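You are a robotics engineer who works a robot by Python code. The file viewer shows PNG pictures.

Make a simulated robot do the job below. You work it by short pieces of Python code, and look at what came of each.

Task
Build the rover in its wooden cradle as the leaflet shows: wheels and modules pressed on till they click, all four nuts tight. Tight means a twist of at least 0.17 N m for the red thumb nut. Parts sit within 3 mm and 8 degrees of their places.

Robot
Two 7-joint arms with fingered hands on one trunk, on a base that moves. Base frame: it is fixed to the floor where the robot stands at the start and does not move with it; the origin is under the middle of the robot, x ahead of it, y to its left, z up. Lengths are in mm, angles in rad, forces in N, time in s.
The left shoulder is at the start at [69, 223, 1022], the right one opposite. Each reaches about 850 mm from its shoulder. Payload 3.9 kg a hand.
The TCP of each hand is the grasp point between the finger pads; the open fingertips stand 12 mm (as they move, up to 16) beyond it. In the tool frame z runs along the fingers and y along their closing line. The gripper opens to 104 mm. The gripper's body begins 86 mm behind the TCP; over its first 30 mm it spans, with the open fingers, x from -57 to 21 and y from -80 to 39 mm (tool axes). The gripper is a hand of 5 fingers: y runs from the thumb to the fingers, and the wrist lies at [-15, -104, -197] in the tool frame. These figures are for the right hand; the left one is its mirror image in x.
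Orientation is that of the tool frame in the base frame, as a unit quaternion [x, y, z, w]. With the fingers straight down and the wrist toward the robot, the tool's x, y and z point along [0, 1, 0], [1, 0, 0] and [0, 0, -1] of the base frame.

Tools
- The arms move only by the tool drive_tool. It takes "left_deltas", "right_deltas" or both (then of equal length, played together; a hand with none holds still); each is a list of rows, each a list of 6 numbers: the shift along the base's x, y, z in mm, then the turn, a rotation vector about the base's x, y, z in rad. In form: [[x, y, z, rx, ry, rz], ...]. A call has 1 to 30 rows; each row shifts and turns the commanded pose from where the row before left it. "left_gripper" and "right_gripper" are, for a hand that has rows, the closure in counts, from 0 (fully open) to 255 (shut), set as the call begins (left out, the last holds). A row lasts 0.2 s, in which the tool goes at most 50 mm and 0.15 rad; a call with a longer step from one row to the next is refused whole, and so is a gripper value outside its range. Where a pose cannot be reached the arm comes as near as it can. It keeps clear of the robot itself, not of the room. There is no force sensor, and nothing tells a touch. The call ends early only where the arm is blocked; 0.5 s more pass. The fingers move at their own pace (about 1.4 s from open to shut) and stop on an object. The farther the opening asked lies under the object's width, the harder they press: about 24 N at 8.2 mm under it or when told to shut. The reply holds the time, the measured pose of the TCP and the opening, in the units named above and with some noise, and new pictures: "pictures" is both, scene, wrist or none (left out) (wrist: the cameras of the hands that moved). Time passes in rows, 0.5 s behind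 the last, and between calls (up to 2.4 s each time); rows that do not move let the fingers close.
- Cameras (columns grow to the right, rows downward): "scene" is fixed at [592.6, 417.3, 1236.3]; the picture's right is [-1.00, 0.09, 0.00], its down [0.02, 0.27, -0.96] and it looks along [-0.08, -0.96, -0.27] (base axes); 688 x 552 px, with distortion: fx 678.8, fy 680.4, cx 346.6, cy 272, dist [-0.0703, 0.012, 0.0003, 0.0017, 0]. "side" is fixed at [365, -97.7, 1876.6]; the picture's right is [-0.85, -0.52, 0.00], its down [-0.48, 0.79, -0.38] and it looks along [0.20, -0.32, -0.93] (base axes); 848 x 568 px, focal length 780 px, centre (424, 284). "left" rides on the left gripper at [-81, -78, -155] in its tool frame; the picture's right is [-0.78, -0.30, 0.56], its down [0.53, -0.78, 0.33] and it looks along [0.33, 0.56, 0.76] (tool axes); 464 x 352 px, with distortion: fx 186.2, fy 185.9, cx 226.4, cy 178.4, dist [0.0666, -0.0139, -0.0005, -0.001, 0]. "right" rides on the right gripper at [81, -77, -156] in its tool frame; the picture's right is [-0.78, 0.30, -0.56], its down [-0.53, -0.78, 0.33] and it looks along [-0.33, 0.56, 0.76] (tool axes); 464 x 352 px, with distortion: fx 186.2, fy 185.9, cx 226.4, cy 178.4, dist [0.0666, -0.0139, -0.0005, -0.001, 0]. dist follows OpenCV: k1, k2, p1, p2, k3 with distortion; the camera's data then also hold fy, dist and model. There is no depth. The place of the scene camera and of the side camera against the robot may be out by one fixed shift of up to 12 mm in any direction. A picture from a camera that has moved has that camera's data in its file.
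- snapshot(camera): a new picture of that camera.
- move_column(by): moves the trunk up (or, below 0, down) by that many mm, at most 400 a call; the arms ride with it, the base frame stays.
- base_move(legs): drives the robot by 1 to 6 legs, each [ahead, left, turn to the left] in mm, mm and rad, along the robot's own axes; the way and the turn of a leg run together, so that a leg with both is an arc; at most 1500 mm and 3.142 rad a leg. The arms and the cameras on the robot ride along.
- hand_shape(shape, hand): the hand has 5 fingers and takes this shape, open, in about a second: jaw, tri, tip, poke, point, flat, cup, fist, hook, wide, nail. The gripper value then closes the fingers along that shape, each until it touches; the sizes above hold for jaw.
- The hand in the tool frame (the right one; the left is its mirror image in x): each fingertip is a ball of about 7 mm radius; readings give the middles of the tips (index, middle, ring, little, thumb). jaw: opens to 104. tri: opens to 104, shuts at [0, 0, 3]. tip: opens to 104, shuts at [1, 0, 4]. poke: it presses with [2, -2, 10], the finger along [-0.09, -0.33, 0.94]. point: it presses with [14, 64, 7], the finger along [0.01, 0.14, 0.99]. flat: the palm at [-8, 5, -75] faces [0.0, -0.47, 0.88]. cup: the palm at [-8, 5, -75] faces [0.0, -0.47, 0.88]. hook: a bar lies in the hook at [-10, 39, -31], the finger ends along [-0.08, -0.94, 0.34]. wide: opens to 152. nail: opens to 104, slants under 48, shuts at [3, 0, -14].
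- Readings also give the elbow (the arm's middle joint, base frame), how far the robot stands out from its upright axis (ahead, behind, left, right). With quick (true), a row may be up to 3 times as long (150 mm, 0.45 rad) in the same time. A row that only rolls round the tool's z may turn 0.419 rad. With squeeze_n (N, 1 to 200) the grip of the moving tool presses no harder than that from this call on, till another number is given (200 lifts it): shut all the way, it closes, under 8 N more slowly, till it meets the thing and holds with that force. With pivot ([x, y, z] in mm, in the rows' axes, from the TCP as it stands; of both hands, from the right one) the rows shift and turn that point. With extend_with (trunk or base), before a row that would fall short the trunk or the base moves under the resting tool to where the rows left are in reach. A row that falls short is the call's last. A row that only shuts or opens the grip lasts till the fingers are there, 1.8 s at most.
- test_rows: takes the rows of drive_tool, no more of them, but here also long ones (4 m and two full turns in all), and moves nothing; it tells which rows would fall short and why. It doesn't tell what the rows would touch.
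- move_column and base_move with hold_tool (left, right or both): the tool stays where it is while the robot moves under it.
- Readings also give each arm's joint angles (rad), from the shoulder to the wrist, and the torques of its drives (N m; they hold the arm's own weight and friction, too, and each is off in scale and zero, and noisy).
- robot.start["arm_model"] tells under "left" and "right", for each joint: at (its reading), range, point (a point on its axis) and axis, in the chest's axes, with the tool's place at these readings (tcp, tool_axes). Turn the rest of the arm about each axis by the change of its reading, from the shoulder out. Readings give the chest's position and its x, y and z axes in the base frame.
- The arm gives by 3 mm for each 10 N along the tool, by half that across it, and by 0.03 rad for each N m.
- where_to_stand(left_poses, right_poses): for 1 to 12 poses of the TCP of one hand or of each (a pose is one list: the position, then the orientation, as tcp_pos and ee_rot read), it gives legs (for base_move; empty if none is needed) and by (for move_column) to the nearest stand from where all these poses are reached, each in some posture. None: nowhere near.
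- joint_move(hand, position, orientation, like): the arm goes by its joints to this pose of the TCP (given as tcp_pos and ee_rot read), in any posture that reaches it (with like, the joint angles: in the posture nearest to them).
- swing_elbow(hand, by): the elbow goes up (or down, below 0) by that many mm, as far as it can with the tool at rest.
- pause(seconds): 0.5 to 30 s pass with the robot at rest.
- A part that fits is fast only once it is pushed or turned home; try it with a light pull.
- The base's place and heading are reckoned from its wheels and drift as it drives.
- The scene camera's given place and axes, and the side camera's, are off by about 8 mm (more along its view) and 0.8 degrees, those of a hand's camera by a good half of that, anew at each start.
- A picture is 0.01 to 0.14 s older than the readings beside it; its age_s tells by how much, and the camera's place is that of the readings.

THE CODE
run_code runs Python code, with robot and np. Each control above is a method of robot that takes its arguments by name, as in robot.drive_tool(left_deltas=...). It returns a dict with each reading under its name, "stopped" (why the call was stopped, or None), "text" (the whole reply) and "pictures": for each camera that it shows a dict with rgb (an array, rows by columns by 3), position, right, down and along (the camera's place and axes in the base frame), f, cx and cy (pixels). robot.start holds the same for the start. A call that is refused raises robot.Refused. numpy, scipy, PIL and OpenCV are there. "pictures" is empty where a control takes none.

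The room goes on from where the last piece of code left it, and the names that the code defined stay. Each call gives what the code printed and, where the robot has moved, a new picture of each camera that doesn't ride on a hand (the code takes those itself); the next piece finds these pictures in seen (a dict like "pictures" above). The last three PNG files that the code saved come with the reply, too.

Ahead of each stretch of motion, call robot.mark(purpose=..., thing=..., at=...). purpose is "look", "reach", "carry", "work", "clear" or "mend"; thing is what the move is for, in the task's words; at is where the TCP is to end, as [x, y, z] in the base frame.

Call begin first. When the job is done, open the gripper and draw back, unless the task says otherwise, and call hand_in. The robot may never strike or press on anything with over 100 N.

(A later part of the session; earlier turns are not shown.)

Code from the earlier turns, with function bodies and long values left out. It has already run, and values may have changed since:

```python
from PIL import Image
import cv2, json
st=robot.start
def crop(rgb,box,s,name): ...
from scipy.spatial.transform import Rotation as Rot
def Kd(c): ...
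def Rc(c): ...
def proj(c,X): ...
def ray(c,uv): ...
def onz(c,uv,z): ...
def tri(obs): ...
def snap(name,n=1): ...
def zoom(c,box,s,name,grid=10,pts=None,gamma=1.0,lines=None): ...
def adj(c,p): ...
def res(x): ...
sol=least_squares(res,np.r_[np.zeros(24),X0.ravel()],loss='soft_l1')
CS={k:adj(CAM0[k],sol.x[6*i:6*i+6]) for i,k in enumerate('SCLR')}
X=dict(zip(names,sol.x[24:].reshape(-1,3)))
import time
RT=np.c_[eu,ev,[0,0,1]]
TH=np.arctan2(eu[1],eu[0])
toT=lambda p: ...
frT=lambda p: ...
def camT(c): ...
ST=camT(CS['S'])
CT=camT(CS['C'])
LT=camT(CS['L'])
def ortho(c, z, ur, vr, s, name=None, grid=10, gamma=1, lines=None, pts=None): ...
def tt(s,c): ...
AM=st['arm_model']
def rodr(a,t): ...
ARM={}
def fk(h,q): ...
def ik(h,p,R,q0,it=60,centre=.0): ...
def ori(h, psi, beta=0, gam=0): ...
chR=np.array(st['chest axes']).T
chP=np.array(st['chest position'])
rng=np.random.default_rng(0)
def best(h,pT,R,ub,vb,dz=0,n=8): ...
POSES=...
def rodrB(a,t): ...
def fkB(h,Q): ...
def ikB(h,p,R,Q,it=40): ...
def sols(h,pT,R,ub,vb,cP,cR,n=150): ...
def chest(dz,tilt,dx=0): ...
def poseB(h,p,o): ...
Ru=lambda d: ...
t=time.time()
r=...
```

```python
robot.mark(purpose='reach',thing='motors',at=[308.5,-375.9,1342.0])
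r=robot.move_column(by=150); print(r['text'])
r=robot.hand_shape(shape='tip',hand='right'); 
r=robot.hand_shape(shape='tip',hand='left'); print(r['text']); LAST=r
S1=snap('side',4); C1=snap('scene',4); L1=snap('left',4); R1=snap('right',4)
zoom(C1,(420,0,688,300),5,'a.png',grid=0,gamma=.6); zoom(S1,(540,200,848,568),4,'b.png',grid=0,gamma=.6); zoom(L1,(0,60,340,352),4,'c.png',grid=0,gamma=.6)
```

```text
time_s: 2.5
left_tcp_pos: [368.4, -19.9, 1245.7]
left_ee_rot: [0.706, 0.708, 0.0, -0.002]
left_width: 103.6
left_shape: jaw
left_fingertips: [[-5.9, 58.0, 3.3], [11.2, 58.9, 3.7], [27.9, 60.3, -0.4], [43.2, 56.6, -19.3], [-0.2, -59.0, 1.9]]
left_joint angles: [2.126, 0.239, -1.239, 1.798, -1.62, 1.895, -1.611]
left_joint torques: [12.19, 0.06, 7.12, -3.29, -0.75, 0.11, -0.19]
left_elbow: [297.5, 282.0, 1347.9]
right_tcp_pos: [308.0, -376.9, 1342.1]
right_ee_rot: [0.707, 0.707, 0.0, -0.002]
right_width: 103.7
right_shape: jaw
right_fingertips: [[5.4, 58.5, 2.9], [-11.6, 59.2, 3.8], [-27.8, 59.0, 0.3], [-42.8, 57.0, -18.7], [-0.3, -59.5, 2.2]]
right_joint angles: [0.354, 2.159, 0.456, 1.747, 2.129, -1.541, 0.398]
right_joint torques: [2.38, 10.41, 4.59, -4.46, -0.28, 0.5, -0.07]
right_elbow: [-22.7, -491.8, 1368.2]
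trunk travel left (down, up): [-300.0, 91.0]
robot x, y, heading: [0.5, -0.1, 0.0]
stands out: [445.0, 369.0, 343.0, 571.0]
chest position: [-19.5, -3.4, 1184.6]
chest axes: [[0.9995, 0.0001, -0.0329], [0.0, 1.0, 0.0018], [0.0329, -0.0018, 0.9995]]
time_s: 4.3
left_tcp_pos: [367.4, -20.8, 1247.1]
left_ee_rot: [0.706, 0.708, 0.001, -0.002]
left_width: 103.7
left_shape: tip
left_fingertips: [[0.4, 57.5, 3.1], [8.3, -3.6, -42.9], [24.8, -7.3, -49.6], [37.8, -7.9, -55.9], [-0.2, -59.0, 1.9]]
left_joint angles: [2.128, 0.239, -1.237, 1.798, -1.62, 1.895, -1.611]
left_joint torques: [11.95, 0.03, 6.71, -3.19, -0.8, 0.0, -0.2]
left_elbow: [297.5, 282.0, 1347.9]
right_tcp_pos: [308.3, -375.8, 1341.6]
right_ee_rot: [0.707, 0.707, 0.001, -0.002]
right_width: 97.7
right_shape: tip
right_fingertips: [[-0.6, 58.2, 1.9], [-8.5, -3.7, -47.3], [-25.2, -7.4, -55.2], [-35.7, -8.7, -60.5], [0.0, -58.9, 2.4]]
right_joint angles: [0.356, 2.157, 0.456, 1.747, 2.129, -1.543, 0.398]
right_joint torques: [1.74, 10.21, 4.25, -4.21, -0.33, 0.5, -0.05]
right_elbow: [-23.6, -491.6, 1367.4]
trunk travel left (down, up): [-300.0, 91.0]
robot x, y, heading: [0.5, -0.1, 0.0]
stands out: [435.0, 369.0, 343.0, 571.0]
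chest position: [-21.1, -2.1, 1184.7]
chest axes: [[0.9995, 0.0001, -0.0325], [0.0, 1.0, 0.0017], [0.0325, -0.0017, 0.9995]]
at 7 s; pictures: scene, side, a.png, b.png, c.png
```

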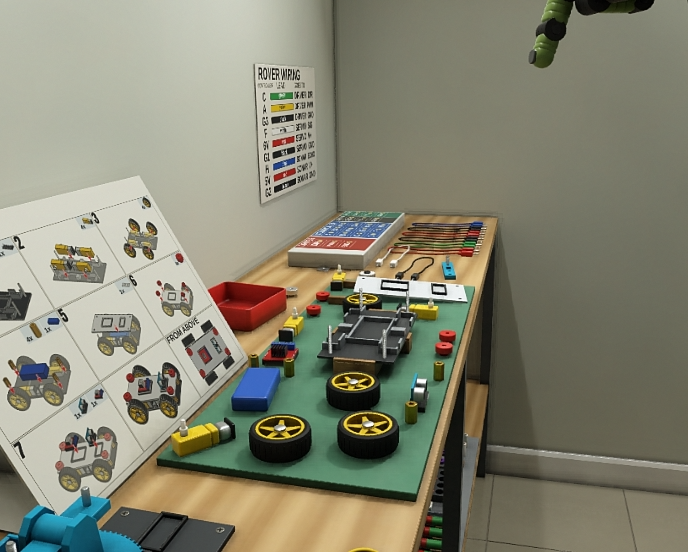

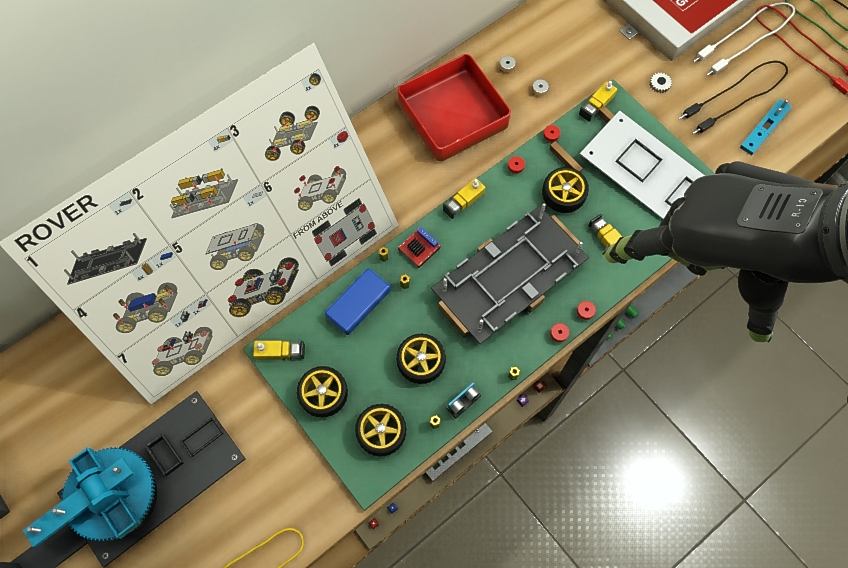

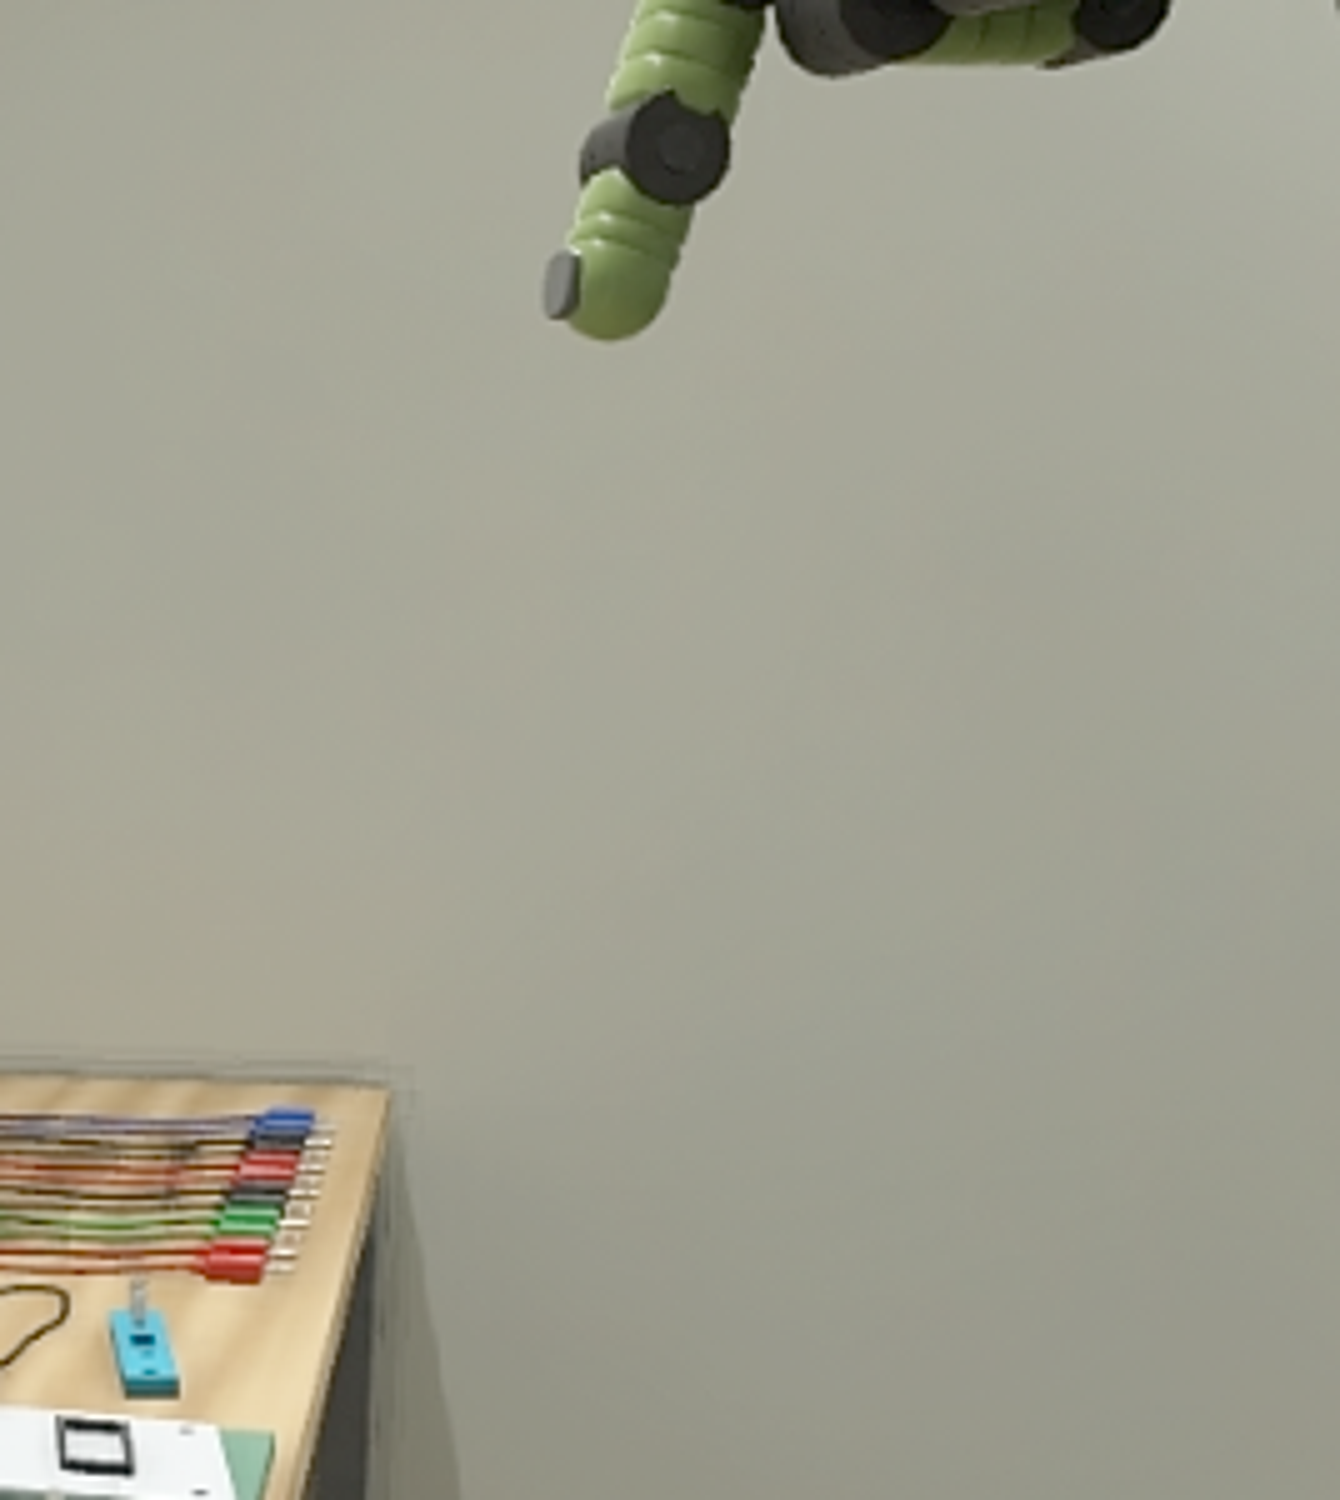

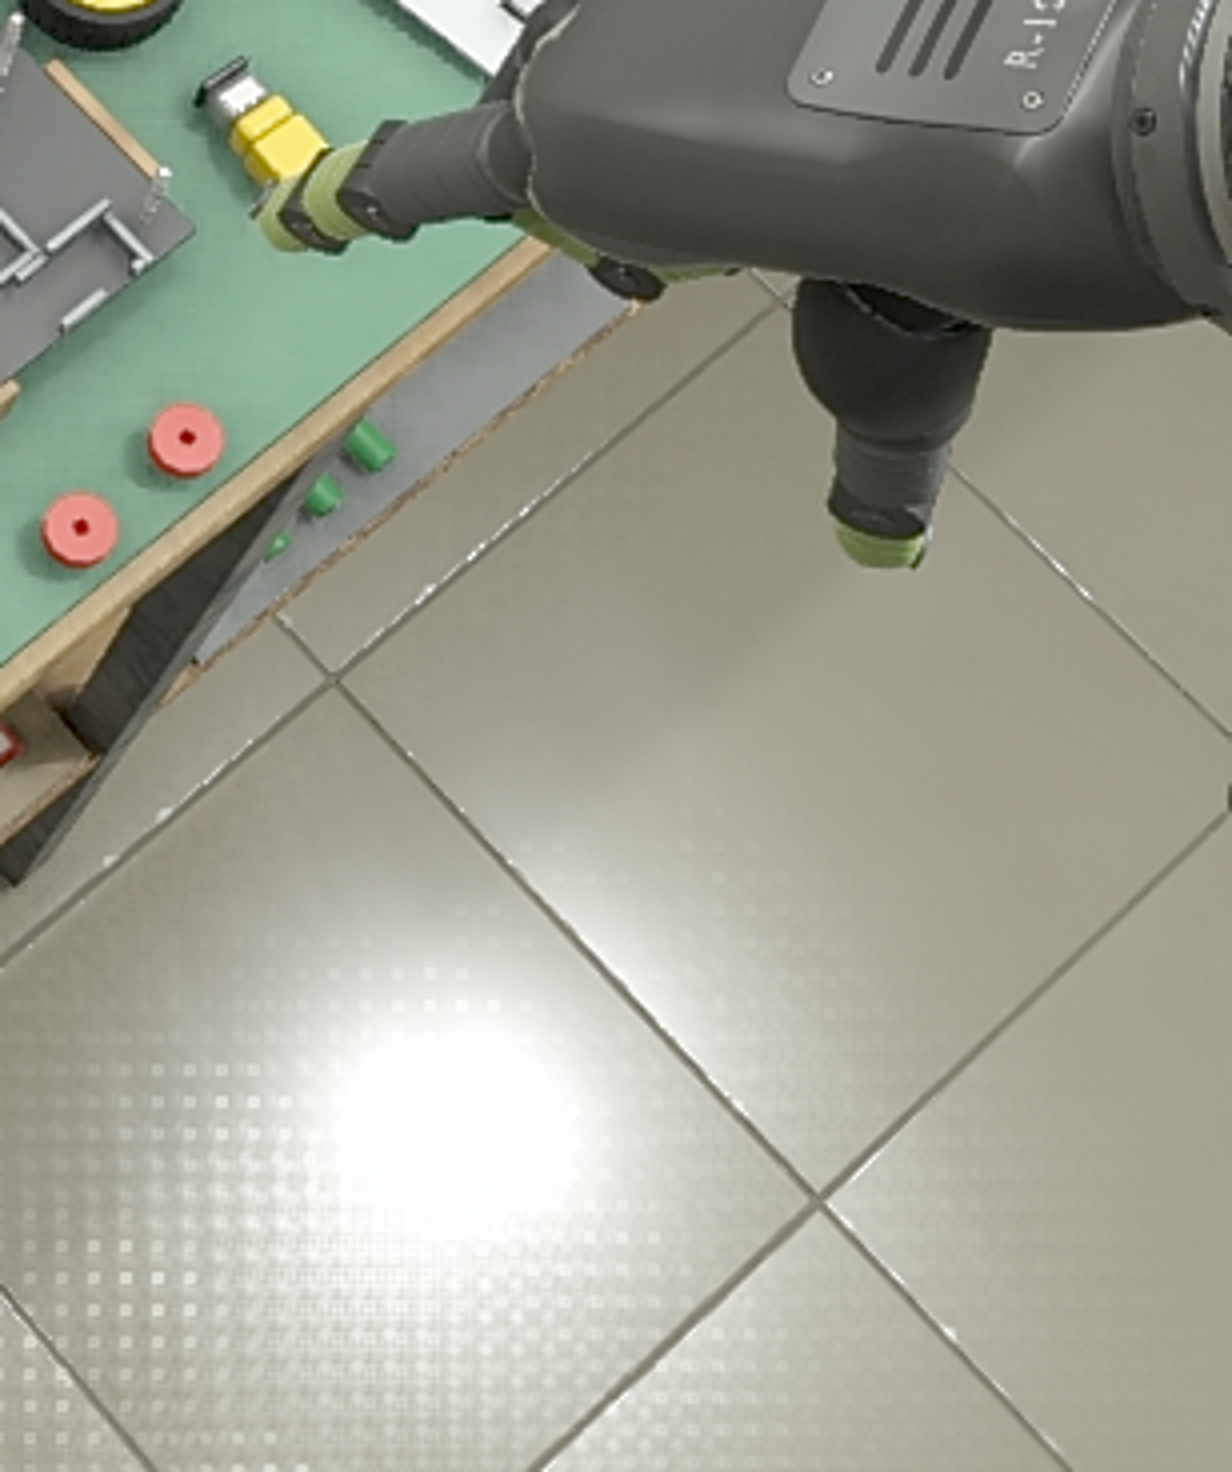

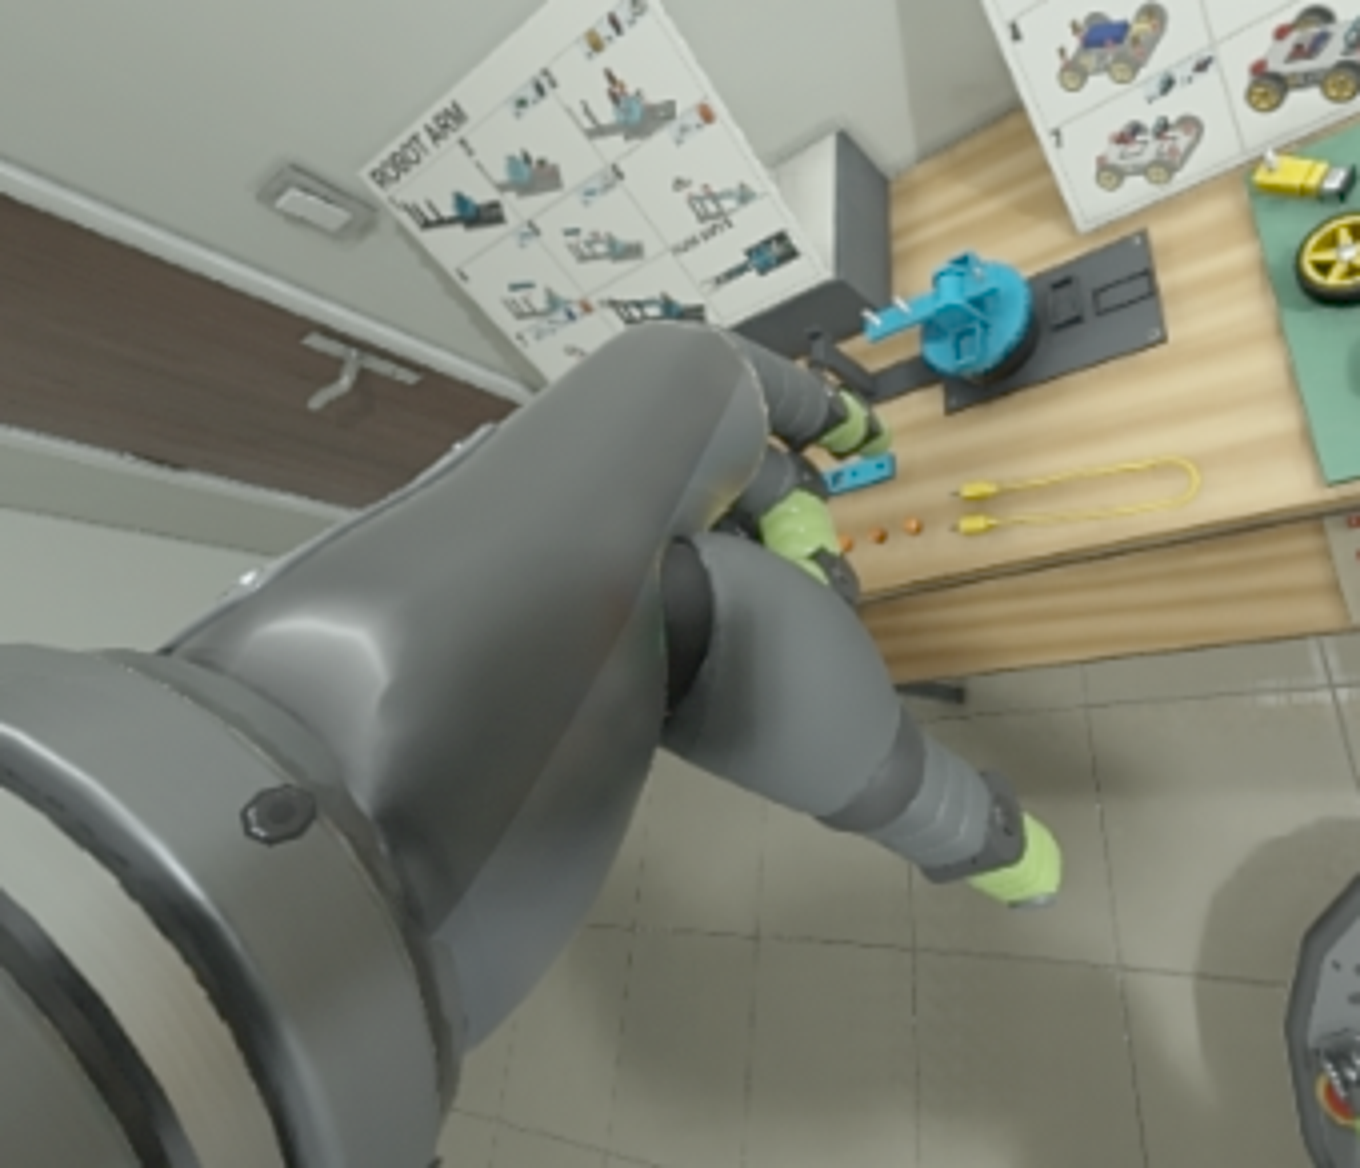

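```python
print([onz(CS['L'],uv,150).round() for uv in [(315,330),(318,305),(325,289),(340,278),(365,271),(400,276),(430,288),(463,305)]])
print([onz(CS['R'],uv,150).round() for uv in [(0,225),(23,235),(48,258),(55,275),(48,300),(25,330),(5,350)]])
print('leg foot',toT(onz(CS['S'],(543,421),0)),'table edge',toT(onz(CS['S'],(420,470),844)), 'shelf',tri([(CS['S'],np.array([492,430.5])),(CS['L'],np.array([443.5,189.]))]))
CH={0:(np.array([31,-1,1029.]),Rot.from_euler('y',.208).as_matrix()),75:(np.array([5,-1,1107.]),Rot.from_euler('y',.12).as_matrix()),150:(np.array([-21,-2,1185.]),Rot.from_euler('y',.033).as_matrix()),230:(np.array([-28,-2,1265.]),Rot.from_euler('y',.0).as_matrix())}
P2=[('M1 pick','left',(115,315,12),(-131,50)),('M1 down','left',(40,200,12),(-60,-40)),('M2 pick','right',(136,-30,12),(90,35)),('M3 pick','right',(135,-297,12),(97,50)),('down A2 90','right',(-90,-130,12),(90,-40)),('down A1 45','right',(85,-30,12),(30,-45)),
('M4 pick','right',(-45,-149,12),(0,-35)),('M4 pick180','right',(-45,-149,12),(180,50)),('M4 down','right',(-50,-150,12),(0,50)),('M4 down45','right',(-50,-150,12),(40,50)),('regr -90','right',(-50,-150,12),(-90,0)),
('nearR pocket','right',(-40,-42,45),(0,0)),('nearL pocket','right',(-40,42,45),(0,0)),
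('farR b30','right',(90,-62,36),(90,-30)),('farR b40','right',(90,-62,36),(90,-40)),('nearL by R','right',(-90,62,36),(90,55)),('nearR by R','right',(-90,-62,36),(90,55)),('nearR hs','right',(-90,-62,36),(-90,-50)),
('nutD -30','right',(-37,-88,60),(-30,0)),('nutD 150','right',(-37,-88,60),(150,0)),('nutC 150','right',(37,-88,60),(150,0))]
for nm,h,p,o in P2:
    s='%-12s'%nm
    for ub in (-440,-470,-510):
        s+=' |'
        for dz in (0,75,150,230):
            m,Q,el=sols(h,p,ori(h,*o),ub,0,*CH[dz],n=100)
            k=Q[:,5]>0
            s+=' '+('%.2f'%(m[k][0]) if k.any() else '----')
    print(s)
```

```text
[array([126., 243., 150.]), array([203., 180., 150.]), array([249., 117., 150.]), array([269.,  33., 150.]), array([264., -72., 150.]), array([ 214., -168.,  150.]), array([ 157., -223.,  150.]), array([  93., -267.,  150.])]
[array([258.,  55., 150.]), array([252., -30., 150.]), array([ 204., -160.,  150.]), array([ 156., -224.,  150.]), array([  73., -262.,  150.]), array([ -25., -261.,  150.]), array([ -86., -247.,  150.])]
leg foot [-122.88 -111.34 -852.3 ] table edge [-127.91  264.41   -8.3 ] shelf (array([ 413.57, -429.09,  321.18]), [[-0.4, 0.0], [0.4, 0.1]])
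M1 pick      | 0.68 0.69 0.69 0.31 | 0.66 0.66 0.51 ---- | 0.56 0.52 ---- ----
M1 down      | 0.27 0.59 0.70 0.60 | 0.30 0.63 0.65 ---- | 0.48 0.59 ---- ----
M2 pick      | 0.34 0.59 0.73 0.83 | 0.54 0.65 0.84 0.78 | 0.66 0.83 0.78 0.66
M3 pick      | 0.72 0.87 1.10 1.15 | 0.84 1.00 1.24 0.98 | 1.02 1.19 1.01 0.70
down A2 90   | 0.51 0.61 0.73 0.72 | 0.31 0.66 0.63 0.67 | 0.57 0.59 0.57 0.53
down A1 45   | 0.34 0.18 0.33 0.35 | 0.20 0.31 0.44 0.46 | 0.24 0.23 0.20 0.19
M4 pick      | ---- 0.11 0.32 0.45 | 0.08 0.21 0.41 0.45 | 0.22 0.35 0.55 0.54
M4 pick180   | 0.52 0.57 0.53 0.50 | 0.44 0.51 0.50 0.47 | 0.42 0.42 0.38 0.28
M4 down      | 0.00 0.17 0.00 0.18 | 0.22 0.19 0.23 0.22 | 0.22 0.27 0.26 0.28
M4 down45    | ---- ---- 0.21 0.25 | ---- 0.07 0.23 0.28 | 0.03 0.19 0.14 0.23
regr -90     | 0.34 0.36 0.33 0.32 | 0.34 0.24 0.37 0.26 | 0.16 0.31 0.06 0.29
nearR pocket | 0.15 0.24 0.36 0.34 | 0.28 0.33 0.46 0.35 | 0.41 0.46 0.56 0.30
nearL pocket | 0.25 0.43 0.47 0.37 | 0.47 0.52 0.53 0.32 | 0.50 0.40 0.56 0.50
farR b30     | 0.53 0.51 ---- ---- | 0.41 0.09 ---- ---- | ---- ---- ---- ----
farR b40     | 0.31 0.14 ---- ---- | 0.03 ---- ---- ---- | ---- ---- ---- ----
nearL by R   | ---- ---- ---- 0.06 | 0.02 ---- ---- 0.02 | 0.11 ---- ---- ----
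nearR by R   | ---- ---- 0.07 0.20 | ---- ---- 0.15 0.22 | ---- 0.04 0.22 0.09
nearR hs     | 0.00 ---- 0.03 0.23 | 0.00 0.00 0.13 0.22 | 0.26 0.00 0.07 0.28
nutD -30     | 0.25 0.28 0.39 0.38 | 0.34 0.38 0.38 0.44 | 0.00 0.37 0.35 0.53
nutD 150     | 0.54 0.51 0.63 0.65 | 0.45 0.53 0.57 0.62 | 0.44 0.35 0.50 0.53
nutC 150     | 0.41 0.37 0.50 0.51 | 0.37 0.41 0.39 0.37 | 0.24 0.25 ---- ----
at 7 s; pictures: none, as the robot has not moved
```

```python
RD1=LAST
D=frT((-450,0,0))[:2]-[0.5,-0.1]; th=TH
M=np.array([[np.sin(th),-(1-np.cos(th))],[1-np.cos(th),np.sin(th)]])/th
d=np.linalg.solve(M,D); print(D,d)
e=frT((-450+308,-376,1342-852.3))
robot.mark(purpose='reach',thing='motors',at=[float(x) for x in e])
r=robot.base_move(legs=[[float(d[0]),float(d[1]),float(th)]]); print(r['text']); LAST=r
S2=snap('side',4); C2=snap('scene',4); L2=snap('left',4); R2=snap('right',4); RD2=r
zoom(L2,(0,0,464,352),3,'a.png',grid=0); zoom(R2,(0,0,464,352),3,'b.png',grid=0)
for c in (S2,C2,L2,R2): print(c['position'],c['along'])
```

```text
[  57.94 -367.02] [ 120.02 -353.56]
time_s: 9.9
left_tcp_pos: [403.3, -499.8, 1248.5]
left_ee_rot: [0.813, 0.582, 0.0, 0.001]
left_width: 104.0
left_shape: tip
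left_fingertips: [[-0.5, 58.2, 2.5], [8.9, -3.0, -47.4], [25.1, -8.0, -55.0], [36.0, -7.4, -62.2], [0.5, -60.2, 2.0]]
left_joint angles: [2.128, 0.243, -1.236, 1.798, -1.62, 1.894, -1.611]
left_joint torques: [11.29, 0.8, 6.94, -2.91, -0.71, -0.03, -0.15]
left_elbow: [431.1, -189.1, 1351.5]
right_tcp_pos: [231.5, -817.3, 1342.1]
right_ee_rot: [0.813, 0.582, 0.001, -0.002]
right_width: 97.7
right_shape: tip
right_fingertips: [[-0.6, 58.2, 1.9], [-8.5, -3.7, -47.3], [-25.2, -7.4, -55.2], [-35.7, -8.7, -60.5], [0.0, -58.9, 2.4]]
right_joint angles: [0.356, 2.159, 0.457, 1.747, 2.131, -1.541, 0.4]
right_joint torques: [1.36, 10.29, 4.36, -3.83, -0.29, 0.56, -0.04]
right_elbow: [-117.7, -818.8, 1368.6]
trunk travel left (down, up): [-299.0, 93.0]
robot x, y, heading: [64.9, -359.4, -0.333]
stands out: [436.0, 369.0, 344.0, 571.0]
chest position: [40.3, -356.7, 1184.5]
chest axes: [[0.9457, -0.3235, -0.0325], [0.3237, 0.9462, 0.0018], [0.0301, -0.0122, 0.9995]]
[ 365.   -97.7 1876.6] [ 0.2  -0.32 -0.93]
[ 592.6  417.3 1236.3] [-0.08 -0.96 -0.27]
[ 302.5 -554.  1403.4] [ 0.63  0.14 -0.76]
[ 184.1 -715.8 1498.3] [ 0.42 -0.49 -0.76]
at 12 s; pictures: scene, side, a.png, b.png
```

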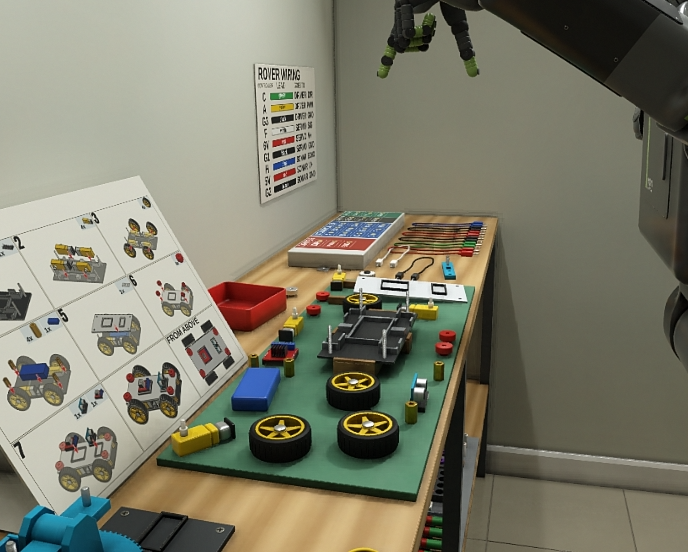

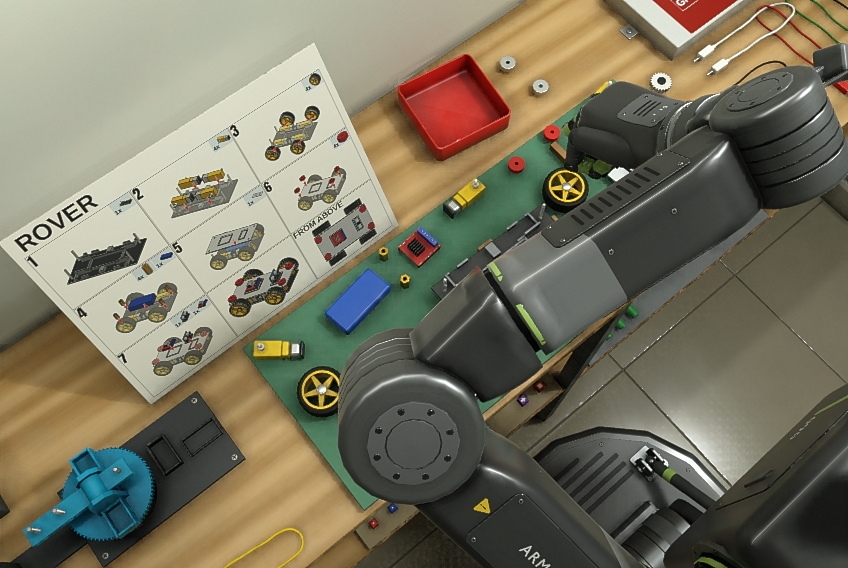

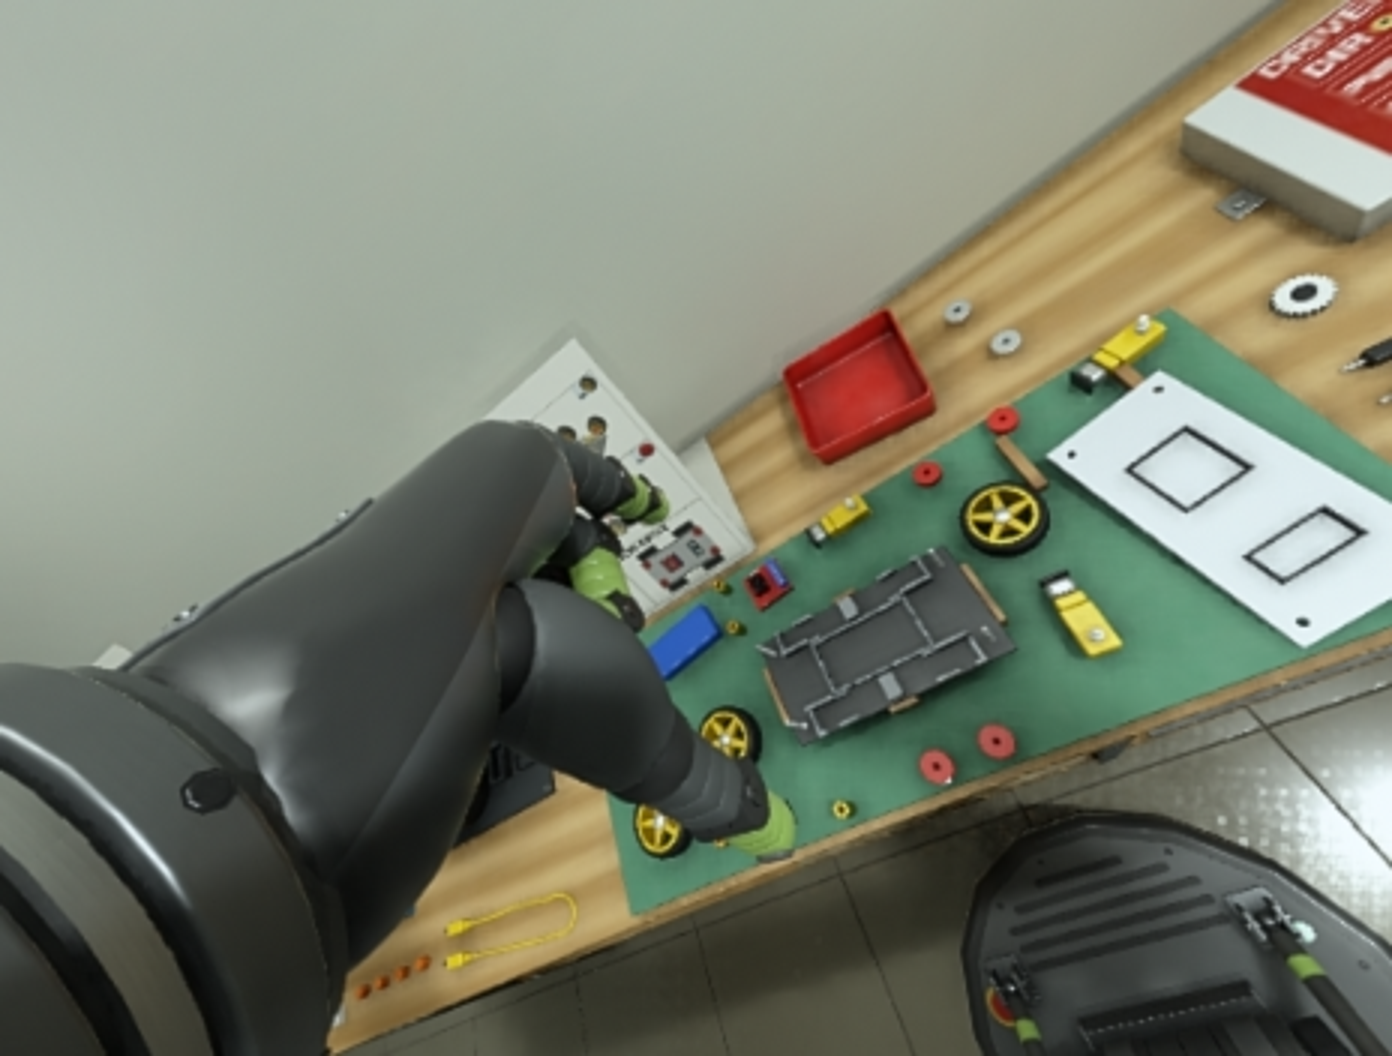

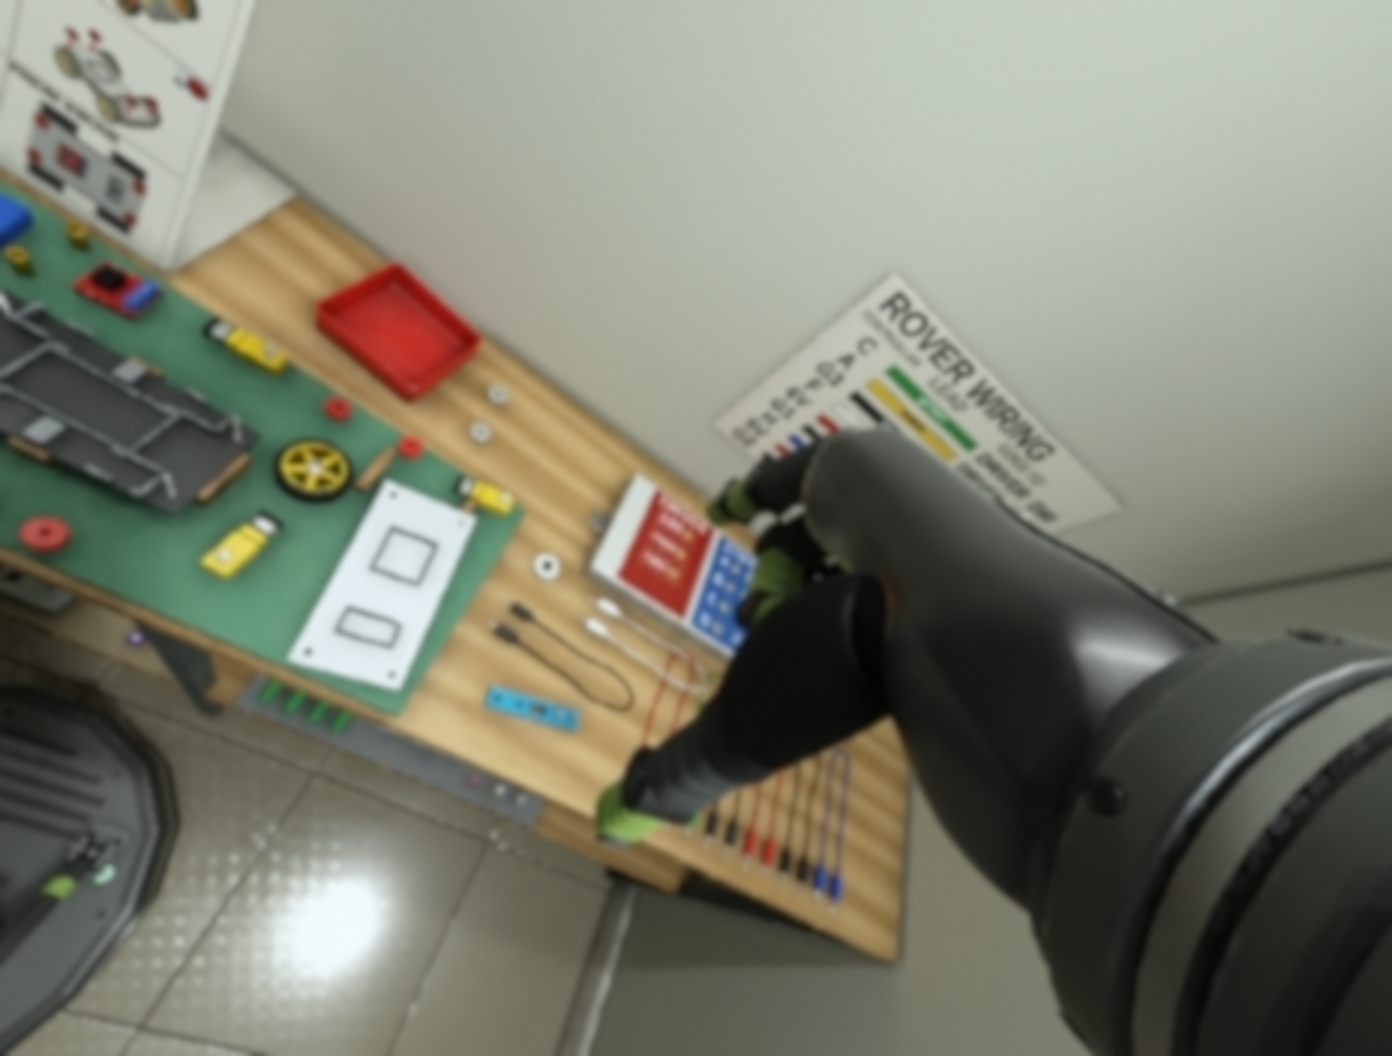

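```python
for i in range(4):
    r=robot.snapshot(camera='left'); c=r['pictures']['left']; print(c['position'],np.array(c['along']).round(4).tolist(),c['age_s'],list(r.keys()))
# leaflet plane
lc=[tt(s,c) for s,c in [((315.5,43.5),(138.5,175.5)),((397.8,226),(247.5,359))]]; print(lc)
lc2=tri([(ST,np.array([151.5,403.5])),(LT,np.array([252.,90.]))]); print(lc2)
lA,lB,lC=lc[0][0],lc[1][0],lc2[0]
ln=np.cross(lA-lB,lC-lB); ln/=np.linalg.norm(ln); ln*=np.sign(ln[2]); print(ln,np.degrees(np.arccos(ln[2])))
def onplane(c,uv,p,n):
    v=np.atleast_2d(ray(c,uv)); o=np.array(c['position']); return o+v*(((p-o)@n)/(v@n))[:,None]
Z=np.array([0,0,1.])
dn=np.cross(toT(X['dh1'])-toT(X['dh3']),toT(X['dh4'])-toT(X['dh3'])); dn/=np.linalg.norm(dn); dn*=np.sign(dn[2]); print('deck n',dn)
LM={}
for k in ('w1','w2','w3','w4'): LM[k]=(toT(X[k]),Z,27)
for k in ('n1','n2','n3','n4'): LM[k]=(toT(X[k]),Z,9)
for k in ('sp1','sp2','sp3','sp4'): LM[k]=(toT(X[k]),Z,7)
for k in ('dh1','dh3','dh4'): LM[k]=(toT(X[k]),dn,11)
LM['dh2']=(onplane(ST,(590.7,152.1),toT(X['dh3']),dn)[0],dn,11)
for k in ('m1','m2','m3'): LM[k]=(toT(X[k]),Z,18)
LM['m4']=(onz(ST,(612.5,78.5),0),Z,12)
for i,(u,v) in enumerate([(24,47),(-24,47),(24,-47),(-24,-47)]): LM['ch%d'%i]=(np.array([u,v,33.]),Z,16)
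LM['bl0']=(np.array([39.5,0,33.]),Z,15); LM['bl1']=(np.array([-39.5,0,33.]),Z,15)
for i,uv in enumerate([(105,260),(205,192),(293,135),(145,305),(237,245),(320,187),(182,352),(265,287),(344,236),(315,80),(342,137),(55,220)]): LM['lf%d'%i]=(onplane(ST,uv,lB,ln)[0],ln,45 if i<9 or i==11 else 20)
for k,s,c in (('wa1',(540.2,85.3),(291.5,288.8)),('gear',(661,80),(366.5,271.8))):
    p,e=tt(s,c); print(k,p,e); LM[k]=(p,Z,11)
def match(c,k,src=None,S=None,search=7,blur=.6,lm=None):
    src=src or ST; p,n,rad=lm or LM[k]
    d=p-c['position']
    if d@Rc(c)[2]<30: return None
    u0=proj(c,p)[0]; H_,W_=c['rgb'].shape[:2]
    if (d@Rc(c)[2])/np.linalg.norm(d)<.5 or not(5<u0[0]<W_-5 and 5<u0[1]<H_-5): return None
    a=np.cross(n,[.3,1,0]);a/=np.linalg.norm(a);b=np.cross(n,a); t=np.linspace(0,6.28,16)
    ring=proj(c,p+rad*(np.outer(np.cos(t),a)+np.outer(np.sin(t),b))); R=int(min(60,np.abs(ring-u0).max()))+3; ss=4
    g=np.arange(-R*ss,R*ss+1)/ss; U,V=np.meshgrid(u0[0]+g,u0[1]+g)
    Pw=onplane(c,np.c_[U.ravel(),V.ravel()],p,n); uv=proj(src,Pw).astype(np.float32)
    T=cv2.remap(src['rgb'],uv[:,0].reshape(U.shape),uv[:,1].reshape(U.shape),cv2.INTER_CUBIC).astype(np.float32)
    T=cv2.GaussianBlur(T,(0,0),blur*ss)
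    m=(np.linalg.norm(Pw-p,axis=1)<rad).reshape(U.shape)&(U>0)&(U<W_-1)&(V>0)&(V<H_-1)
    if m.sum()<16*14: return None
    g2=np.arange(-(R+search)*ss,(R+search)*ss+1)/ss; U2,V2=np.meshgrid(u0[0]+g2,u0[1]+g2)
    I=cv2.remap(c['rgb'],U2.astype(np.float32),V2.astype(np.float32),cv2.INTER_CUBIC,borderMode=cv2.BORDER_REPLICATE).astype(np.float32)
    sc=np.nan_to_num(cv2.matchTemplate(I,T,cv2.TM_CCOEFF_NORMED,mask=np.repeat(m[:,:,None],3,2).astype(np.float32)),posinf=0,neginf=0)
    j,i=np.unravel_index(sc.argmax(),sc.shape)
    if min(i,j)<1 or i>sc.shape[1]-2 or j>sc.shape[0]-2: return None
    q=lambda a,b,c_:.5*(a-c_)/(a-2*b+c_-1e-9)
    return u0+(np.array([i+q(*sc[j,i-1:i+2]),j+q(*sc[j-1:j+2,i])])/ss-search),float(sc[j,i])
for nm,c,pp,bl in (('L2',L2,sol.x[12:18],.6),('R2',R2,sol.x[18:24],1.3)):
    cc=camT(adj(c,pp))
    for k in LM:
        m=match(cc,k,blur=bl)
        if m: print(nm,k,(m[0]-proj(cc,LM[k][0])[0]).round(1),round(m[1],2))
```

```text
[ 302.5 -553.9 1403.4] [0.633, 0.1381, -0.7616] 0.038 ['stopped', 'text', 'taken', 'pictures']
[ 302.5 -553.9 1403.4] [0.6331, 0.1381, -0.7616] 0.034 ['stopped', 'text', 'taken', 'pictures']
[ 302.5 -553.9 1403.4] [0.633, 0.1381, -0.7616] 0.044 ['stopped', 'text', 'taken', 'pictures']
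[ 302.5 -553.9 1403.4] [0.633, 0.1381, -0.7616] 0.053 ['stopped', 'text', 'taken', 'pictures']
[(array([316.89,  66.98, 256.45]), [[-0.9, -0.6], [0.9, 0.3]]), (array([166.18,  69.82,  -3.97]), [[-0.3, -0.2], [0.3, 0.1]])]
(array([164.32, 488.67,   1.58]), [[0.2, -0.2], [-0.1, 0.1]])
[-0.87 -0.01  0.5 ] 59.94807888264672
deck n [-0.08 -0.01  1.  ]
wa1 [ 213.15 -253.36    3.42] [[0.5, 0.4], [-0.5, -0.1]]
gear [ 102.84 -409.28    0.51] [[-0.0, -0.0], [0.0, 0.0]]
L2 w2 [0.2 1. ] 0.53
L2 w3 [0.3 0.7] 0.67
L2 w4 [-0.1  0.9] 0.93
L2 n1 [-0.6  0.9] 0.9
L2 n2 [-0.4  0.9] 0.89
L2 n3 [-5.5  4.5] 0.64
L2 n4 [0.2 0.9] 0.98
L2 sp3 [ 3.6 -3.7] 0.31
L2 sp4 [0. 1.] 0.84
L2 dh1 [-0.7  1.2] 0.99
L2 dh4 [-0.3  0.9] 0.99
L2 dh2 [-0.4  1. ] 0.99
L2 m1 [2.3 3.5] 0.39
L2 m2 [1.2 0.4] 0.93
L2 m4 [-5.9  1.9] 0.62
L2 ch0 [-0.5  0.8] 0.9
L2 ch1 [-0.5  0.9] 0.84
L2 ch2 [-0.5  0.8] 0.87
L2 ch3 [-0.3  0.8] 0.85
L2 bl0 [-0.5  1. ] 0.94
L2 bl1 [-0.5  1. ] 0.93
L2 lf2 [-0.7  0.9] 0.33
L2 lf3 [-4.1 -5. ] 0.43
L2 lf4 [-0.3 -0.9] 0.52
L2 lf5 [ 1.6 -0.4] 0.27
L2 lf7 [2.5 1.9] 0.32
L2 lf8 [-0.4  0.8] 0.98
L2 lf9 [-0.8  1.1] 0.99
L2 lf10 [-0.7  1. ] 0.99
L2 lf11 [-3.1 -6.8] -0.07
L2 wa1 [-0.8  1. ] 0.97
L2 gear [-1.3  1.3] 0.99
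R2 w4 [-1.7  0.1] 0.9
R2 n1 [-1.3  0.2] 0.87
R2 n2 [-1.8 -0. ] 0.82
R2 sp1 [4.6 3.8] 0.62
R2 dh1 [-1.6 -0.3] 0.92
R2 dh3 [-1.9  0.4] 0.94
R2 dh4 [-2.4  0.1] 0.94
R2 dh2 [-1.9 -0.6] 0.84
R2 m3 [-2.1  0.6] 0.98
R2 m4 [-4.  -0.1] 0.75
R2 ch0 [-3.6 -1.2] 0.86
R2 ch2 [-3. -1.] 0.83
R2 ch3 [-3.4 -0.9] 0.78
R2 bl0 [-3.1 -1.2] 0.96
R2 bl1 [-4.2 -1. ] 0.92
R2 lf5 [-2.5 -1. ] 0.98
R2 lf8 [-2.5 -0.8] 0.99
R2 lf10 [-2.4 -1.2] 0.99
R2 wa1 [-2.1 -0.4] 0.79
R2 gear [-1.8 -0.1] 0.97
at 15 s; pictures: none, as the robot has not moved
```

```python
def tile(ims,name,cols=2):
    w=max(i.width for i in ims);h=max(i.height for i in ims); rows=(len(ims)+cols-1)//cols
    o=Image.new('RGB',(w*cols,h*rows))
    for k,i in enumerate(ims): o.paste(i,((k%cols)*w,(k//cols)*h))
    o.save(name)
MC=dict(M1=(113,316),M2=(135,-30),M3=(133,-298),M4=(-45,-149))
tile([ortho(ST,19,(u-42,u+42),(v-45,v+45),8,grid=10) for u,v in MC.values()],'a.png')
tile([ortho(CT,19,(u-42,u+42),(v-45,v+45),8,grid=10) for u,v in MC.values()],'b.png')
print('M1 top corner near',tt((252.6,355.3),(179.5,441.0)),tt((253.5,340.2),(170.6,434.2)),tt((280.5,355.5),(209.5,433.3)))
print('M1 bottom',onz(CT,(180,456),0),onz(CT,(210.5,446),0))
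```

```text
M1 top corner near (array([126.65, 346.18,  20.48]), [[0.5, 0.3], [-0.7, -0.2]]) (array([144.09, 333.28,  19.14]), [[0.4, 0.3], [-0.6, -0.2]]) (array([105.29, 317.48,  16.71]), [[-0.2, -0.1], [0.3, 0.1]])
M1 bottom [129.38 342.21   0.  ] [106.98 315.14   0.  ]
at 15 s; pictures: a.png, b.png
```

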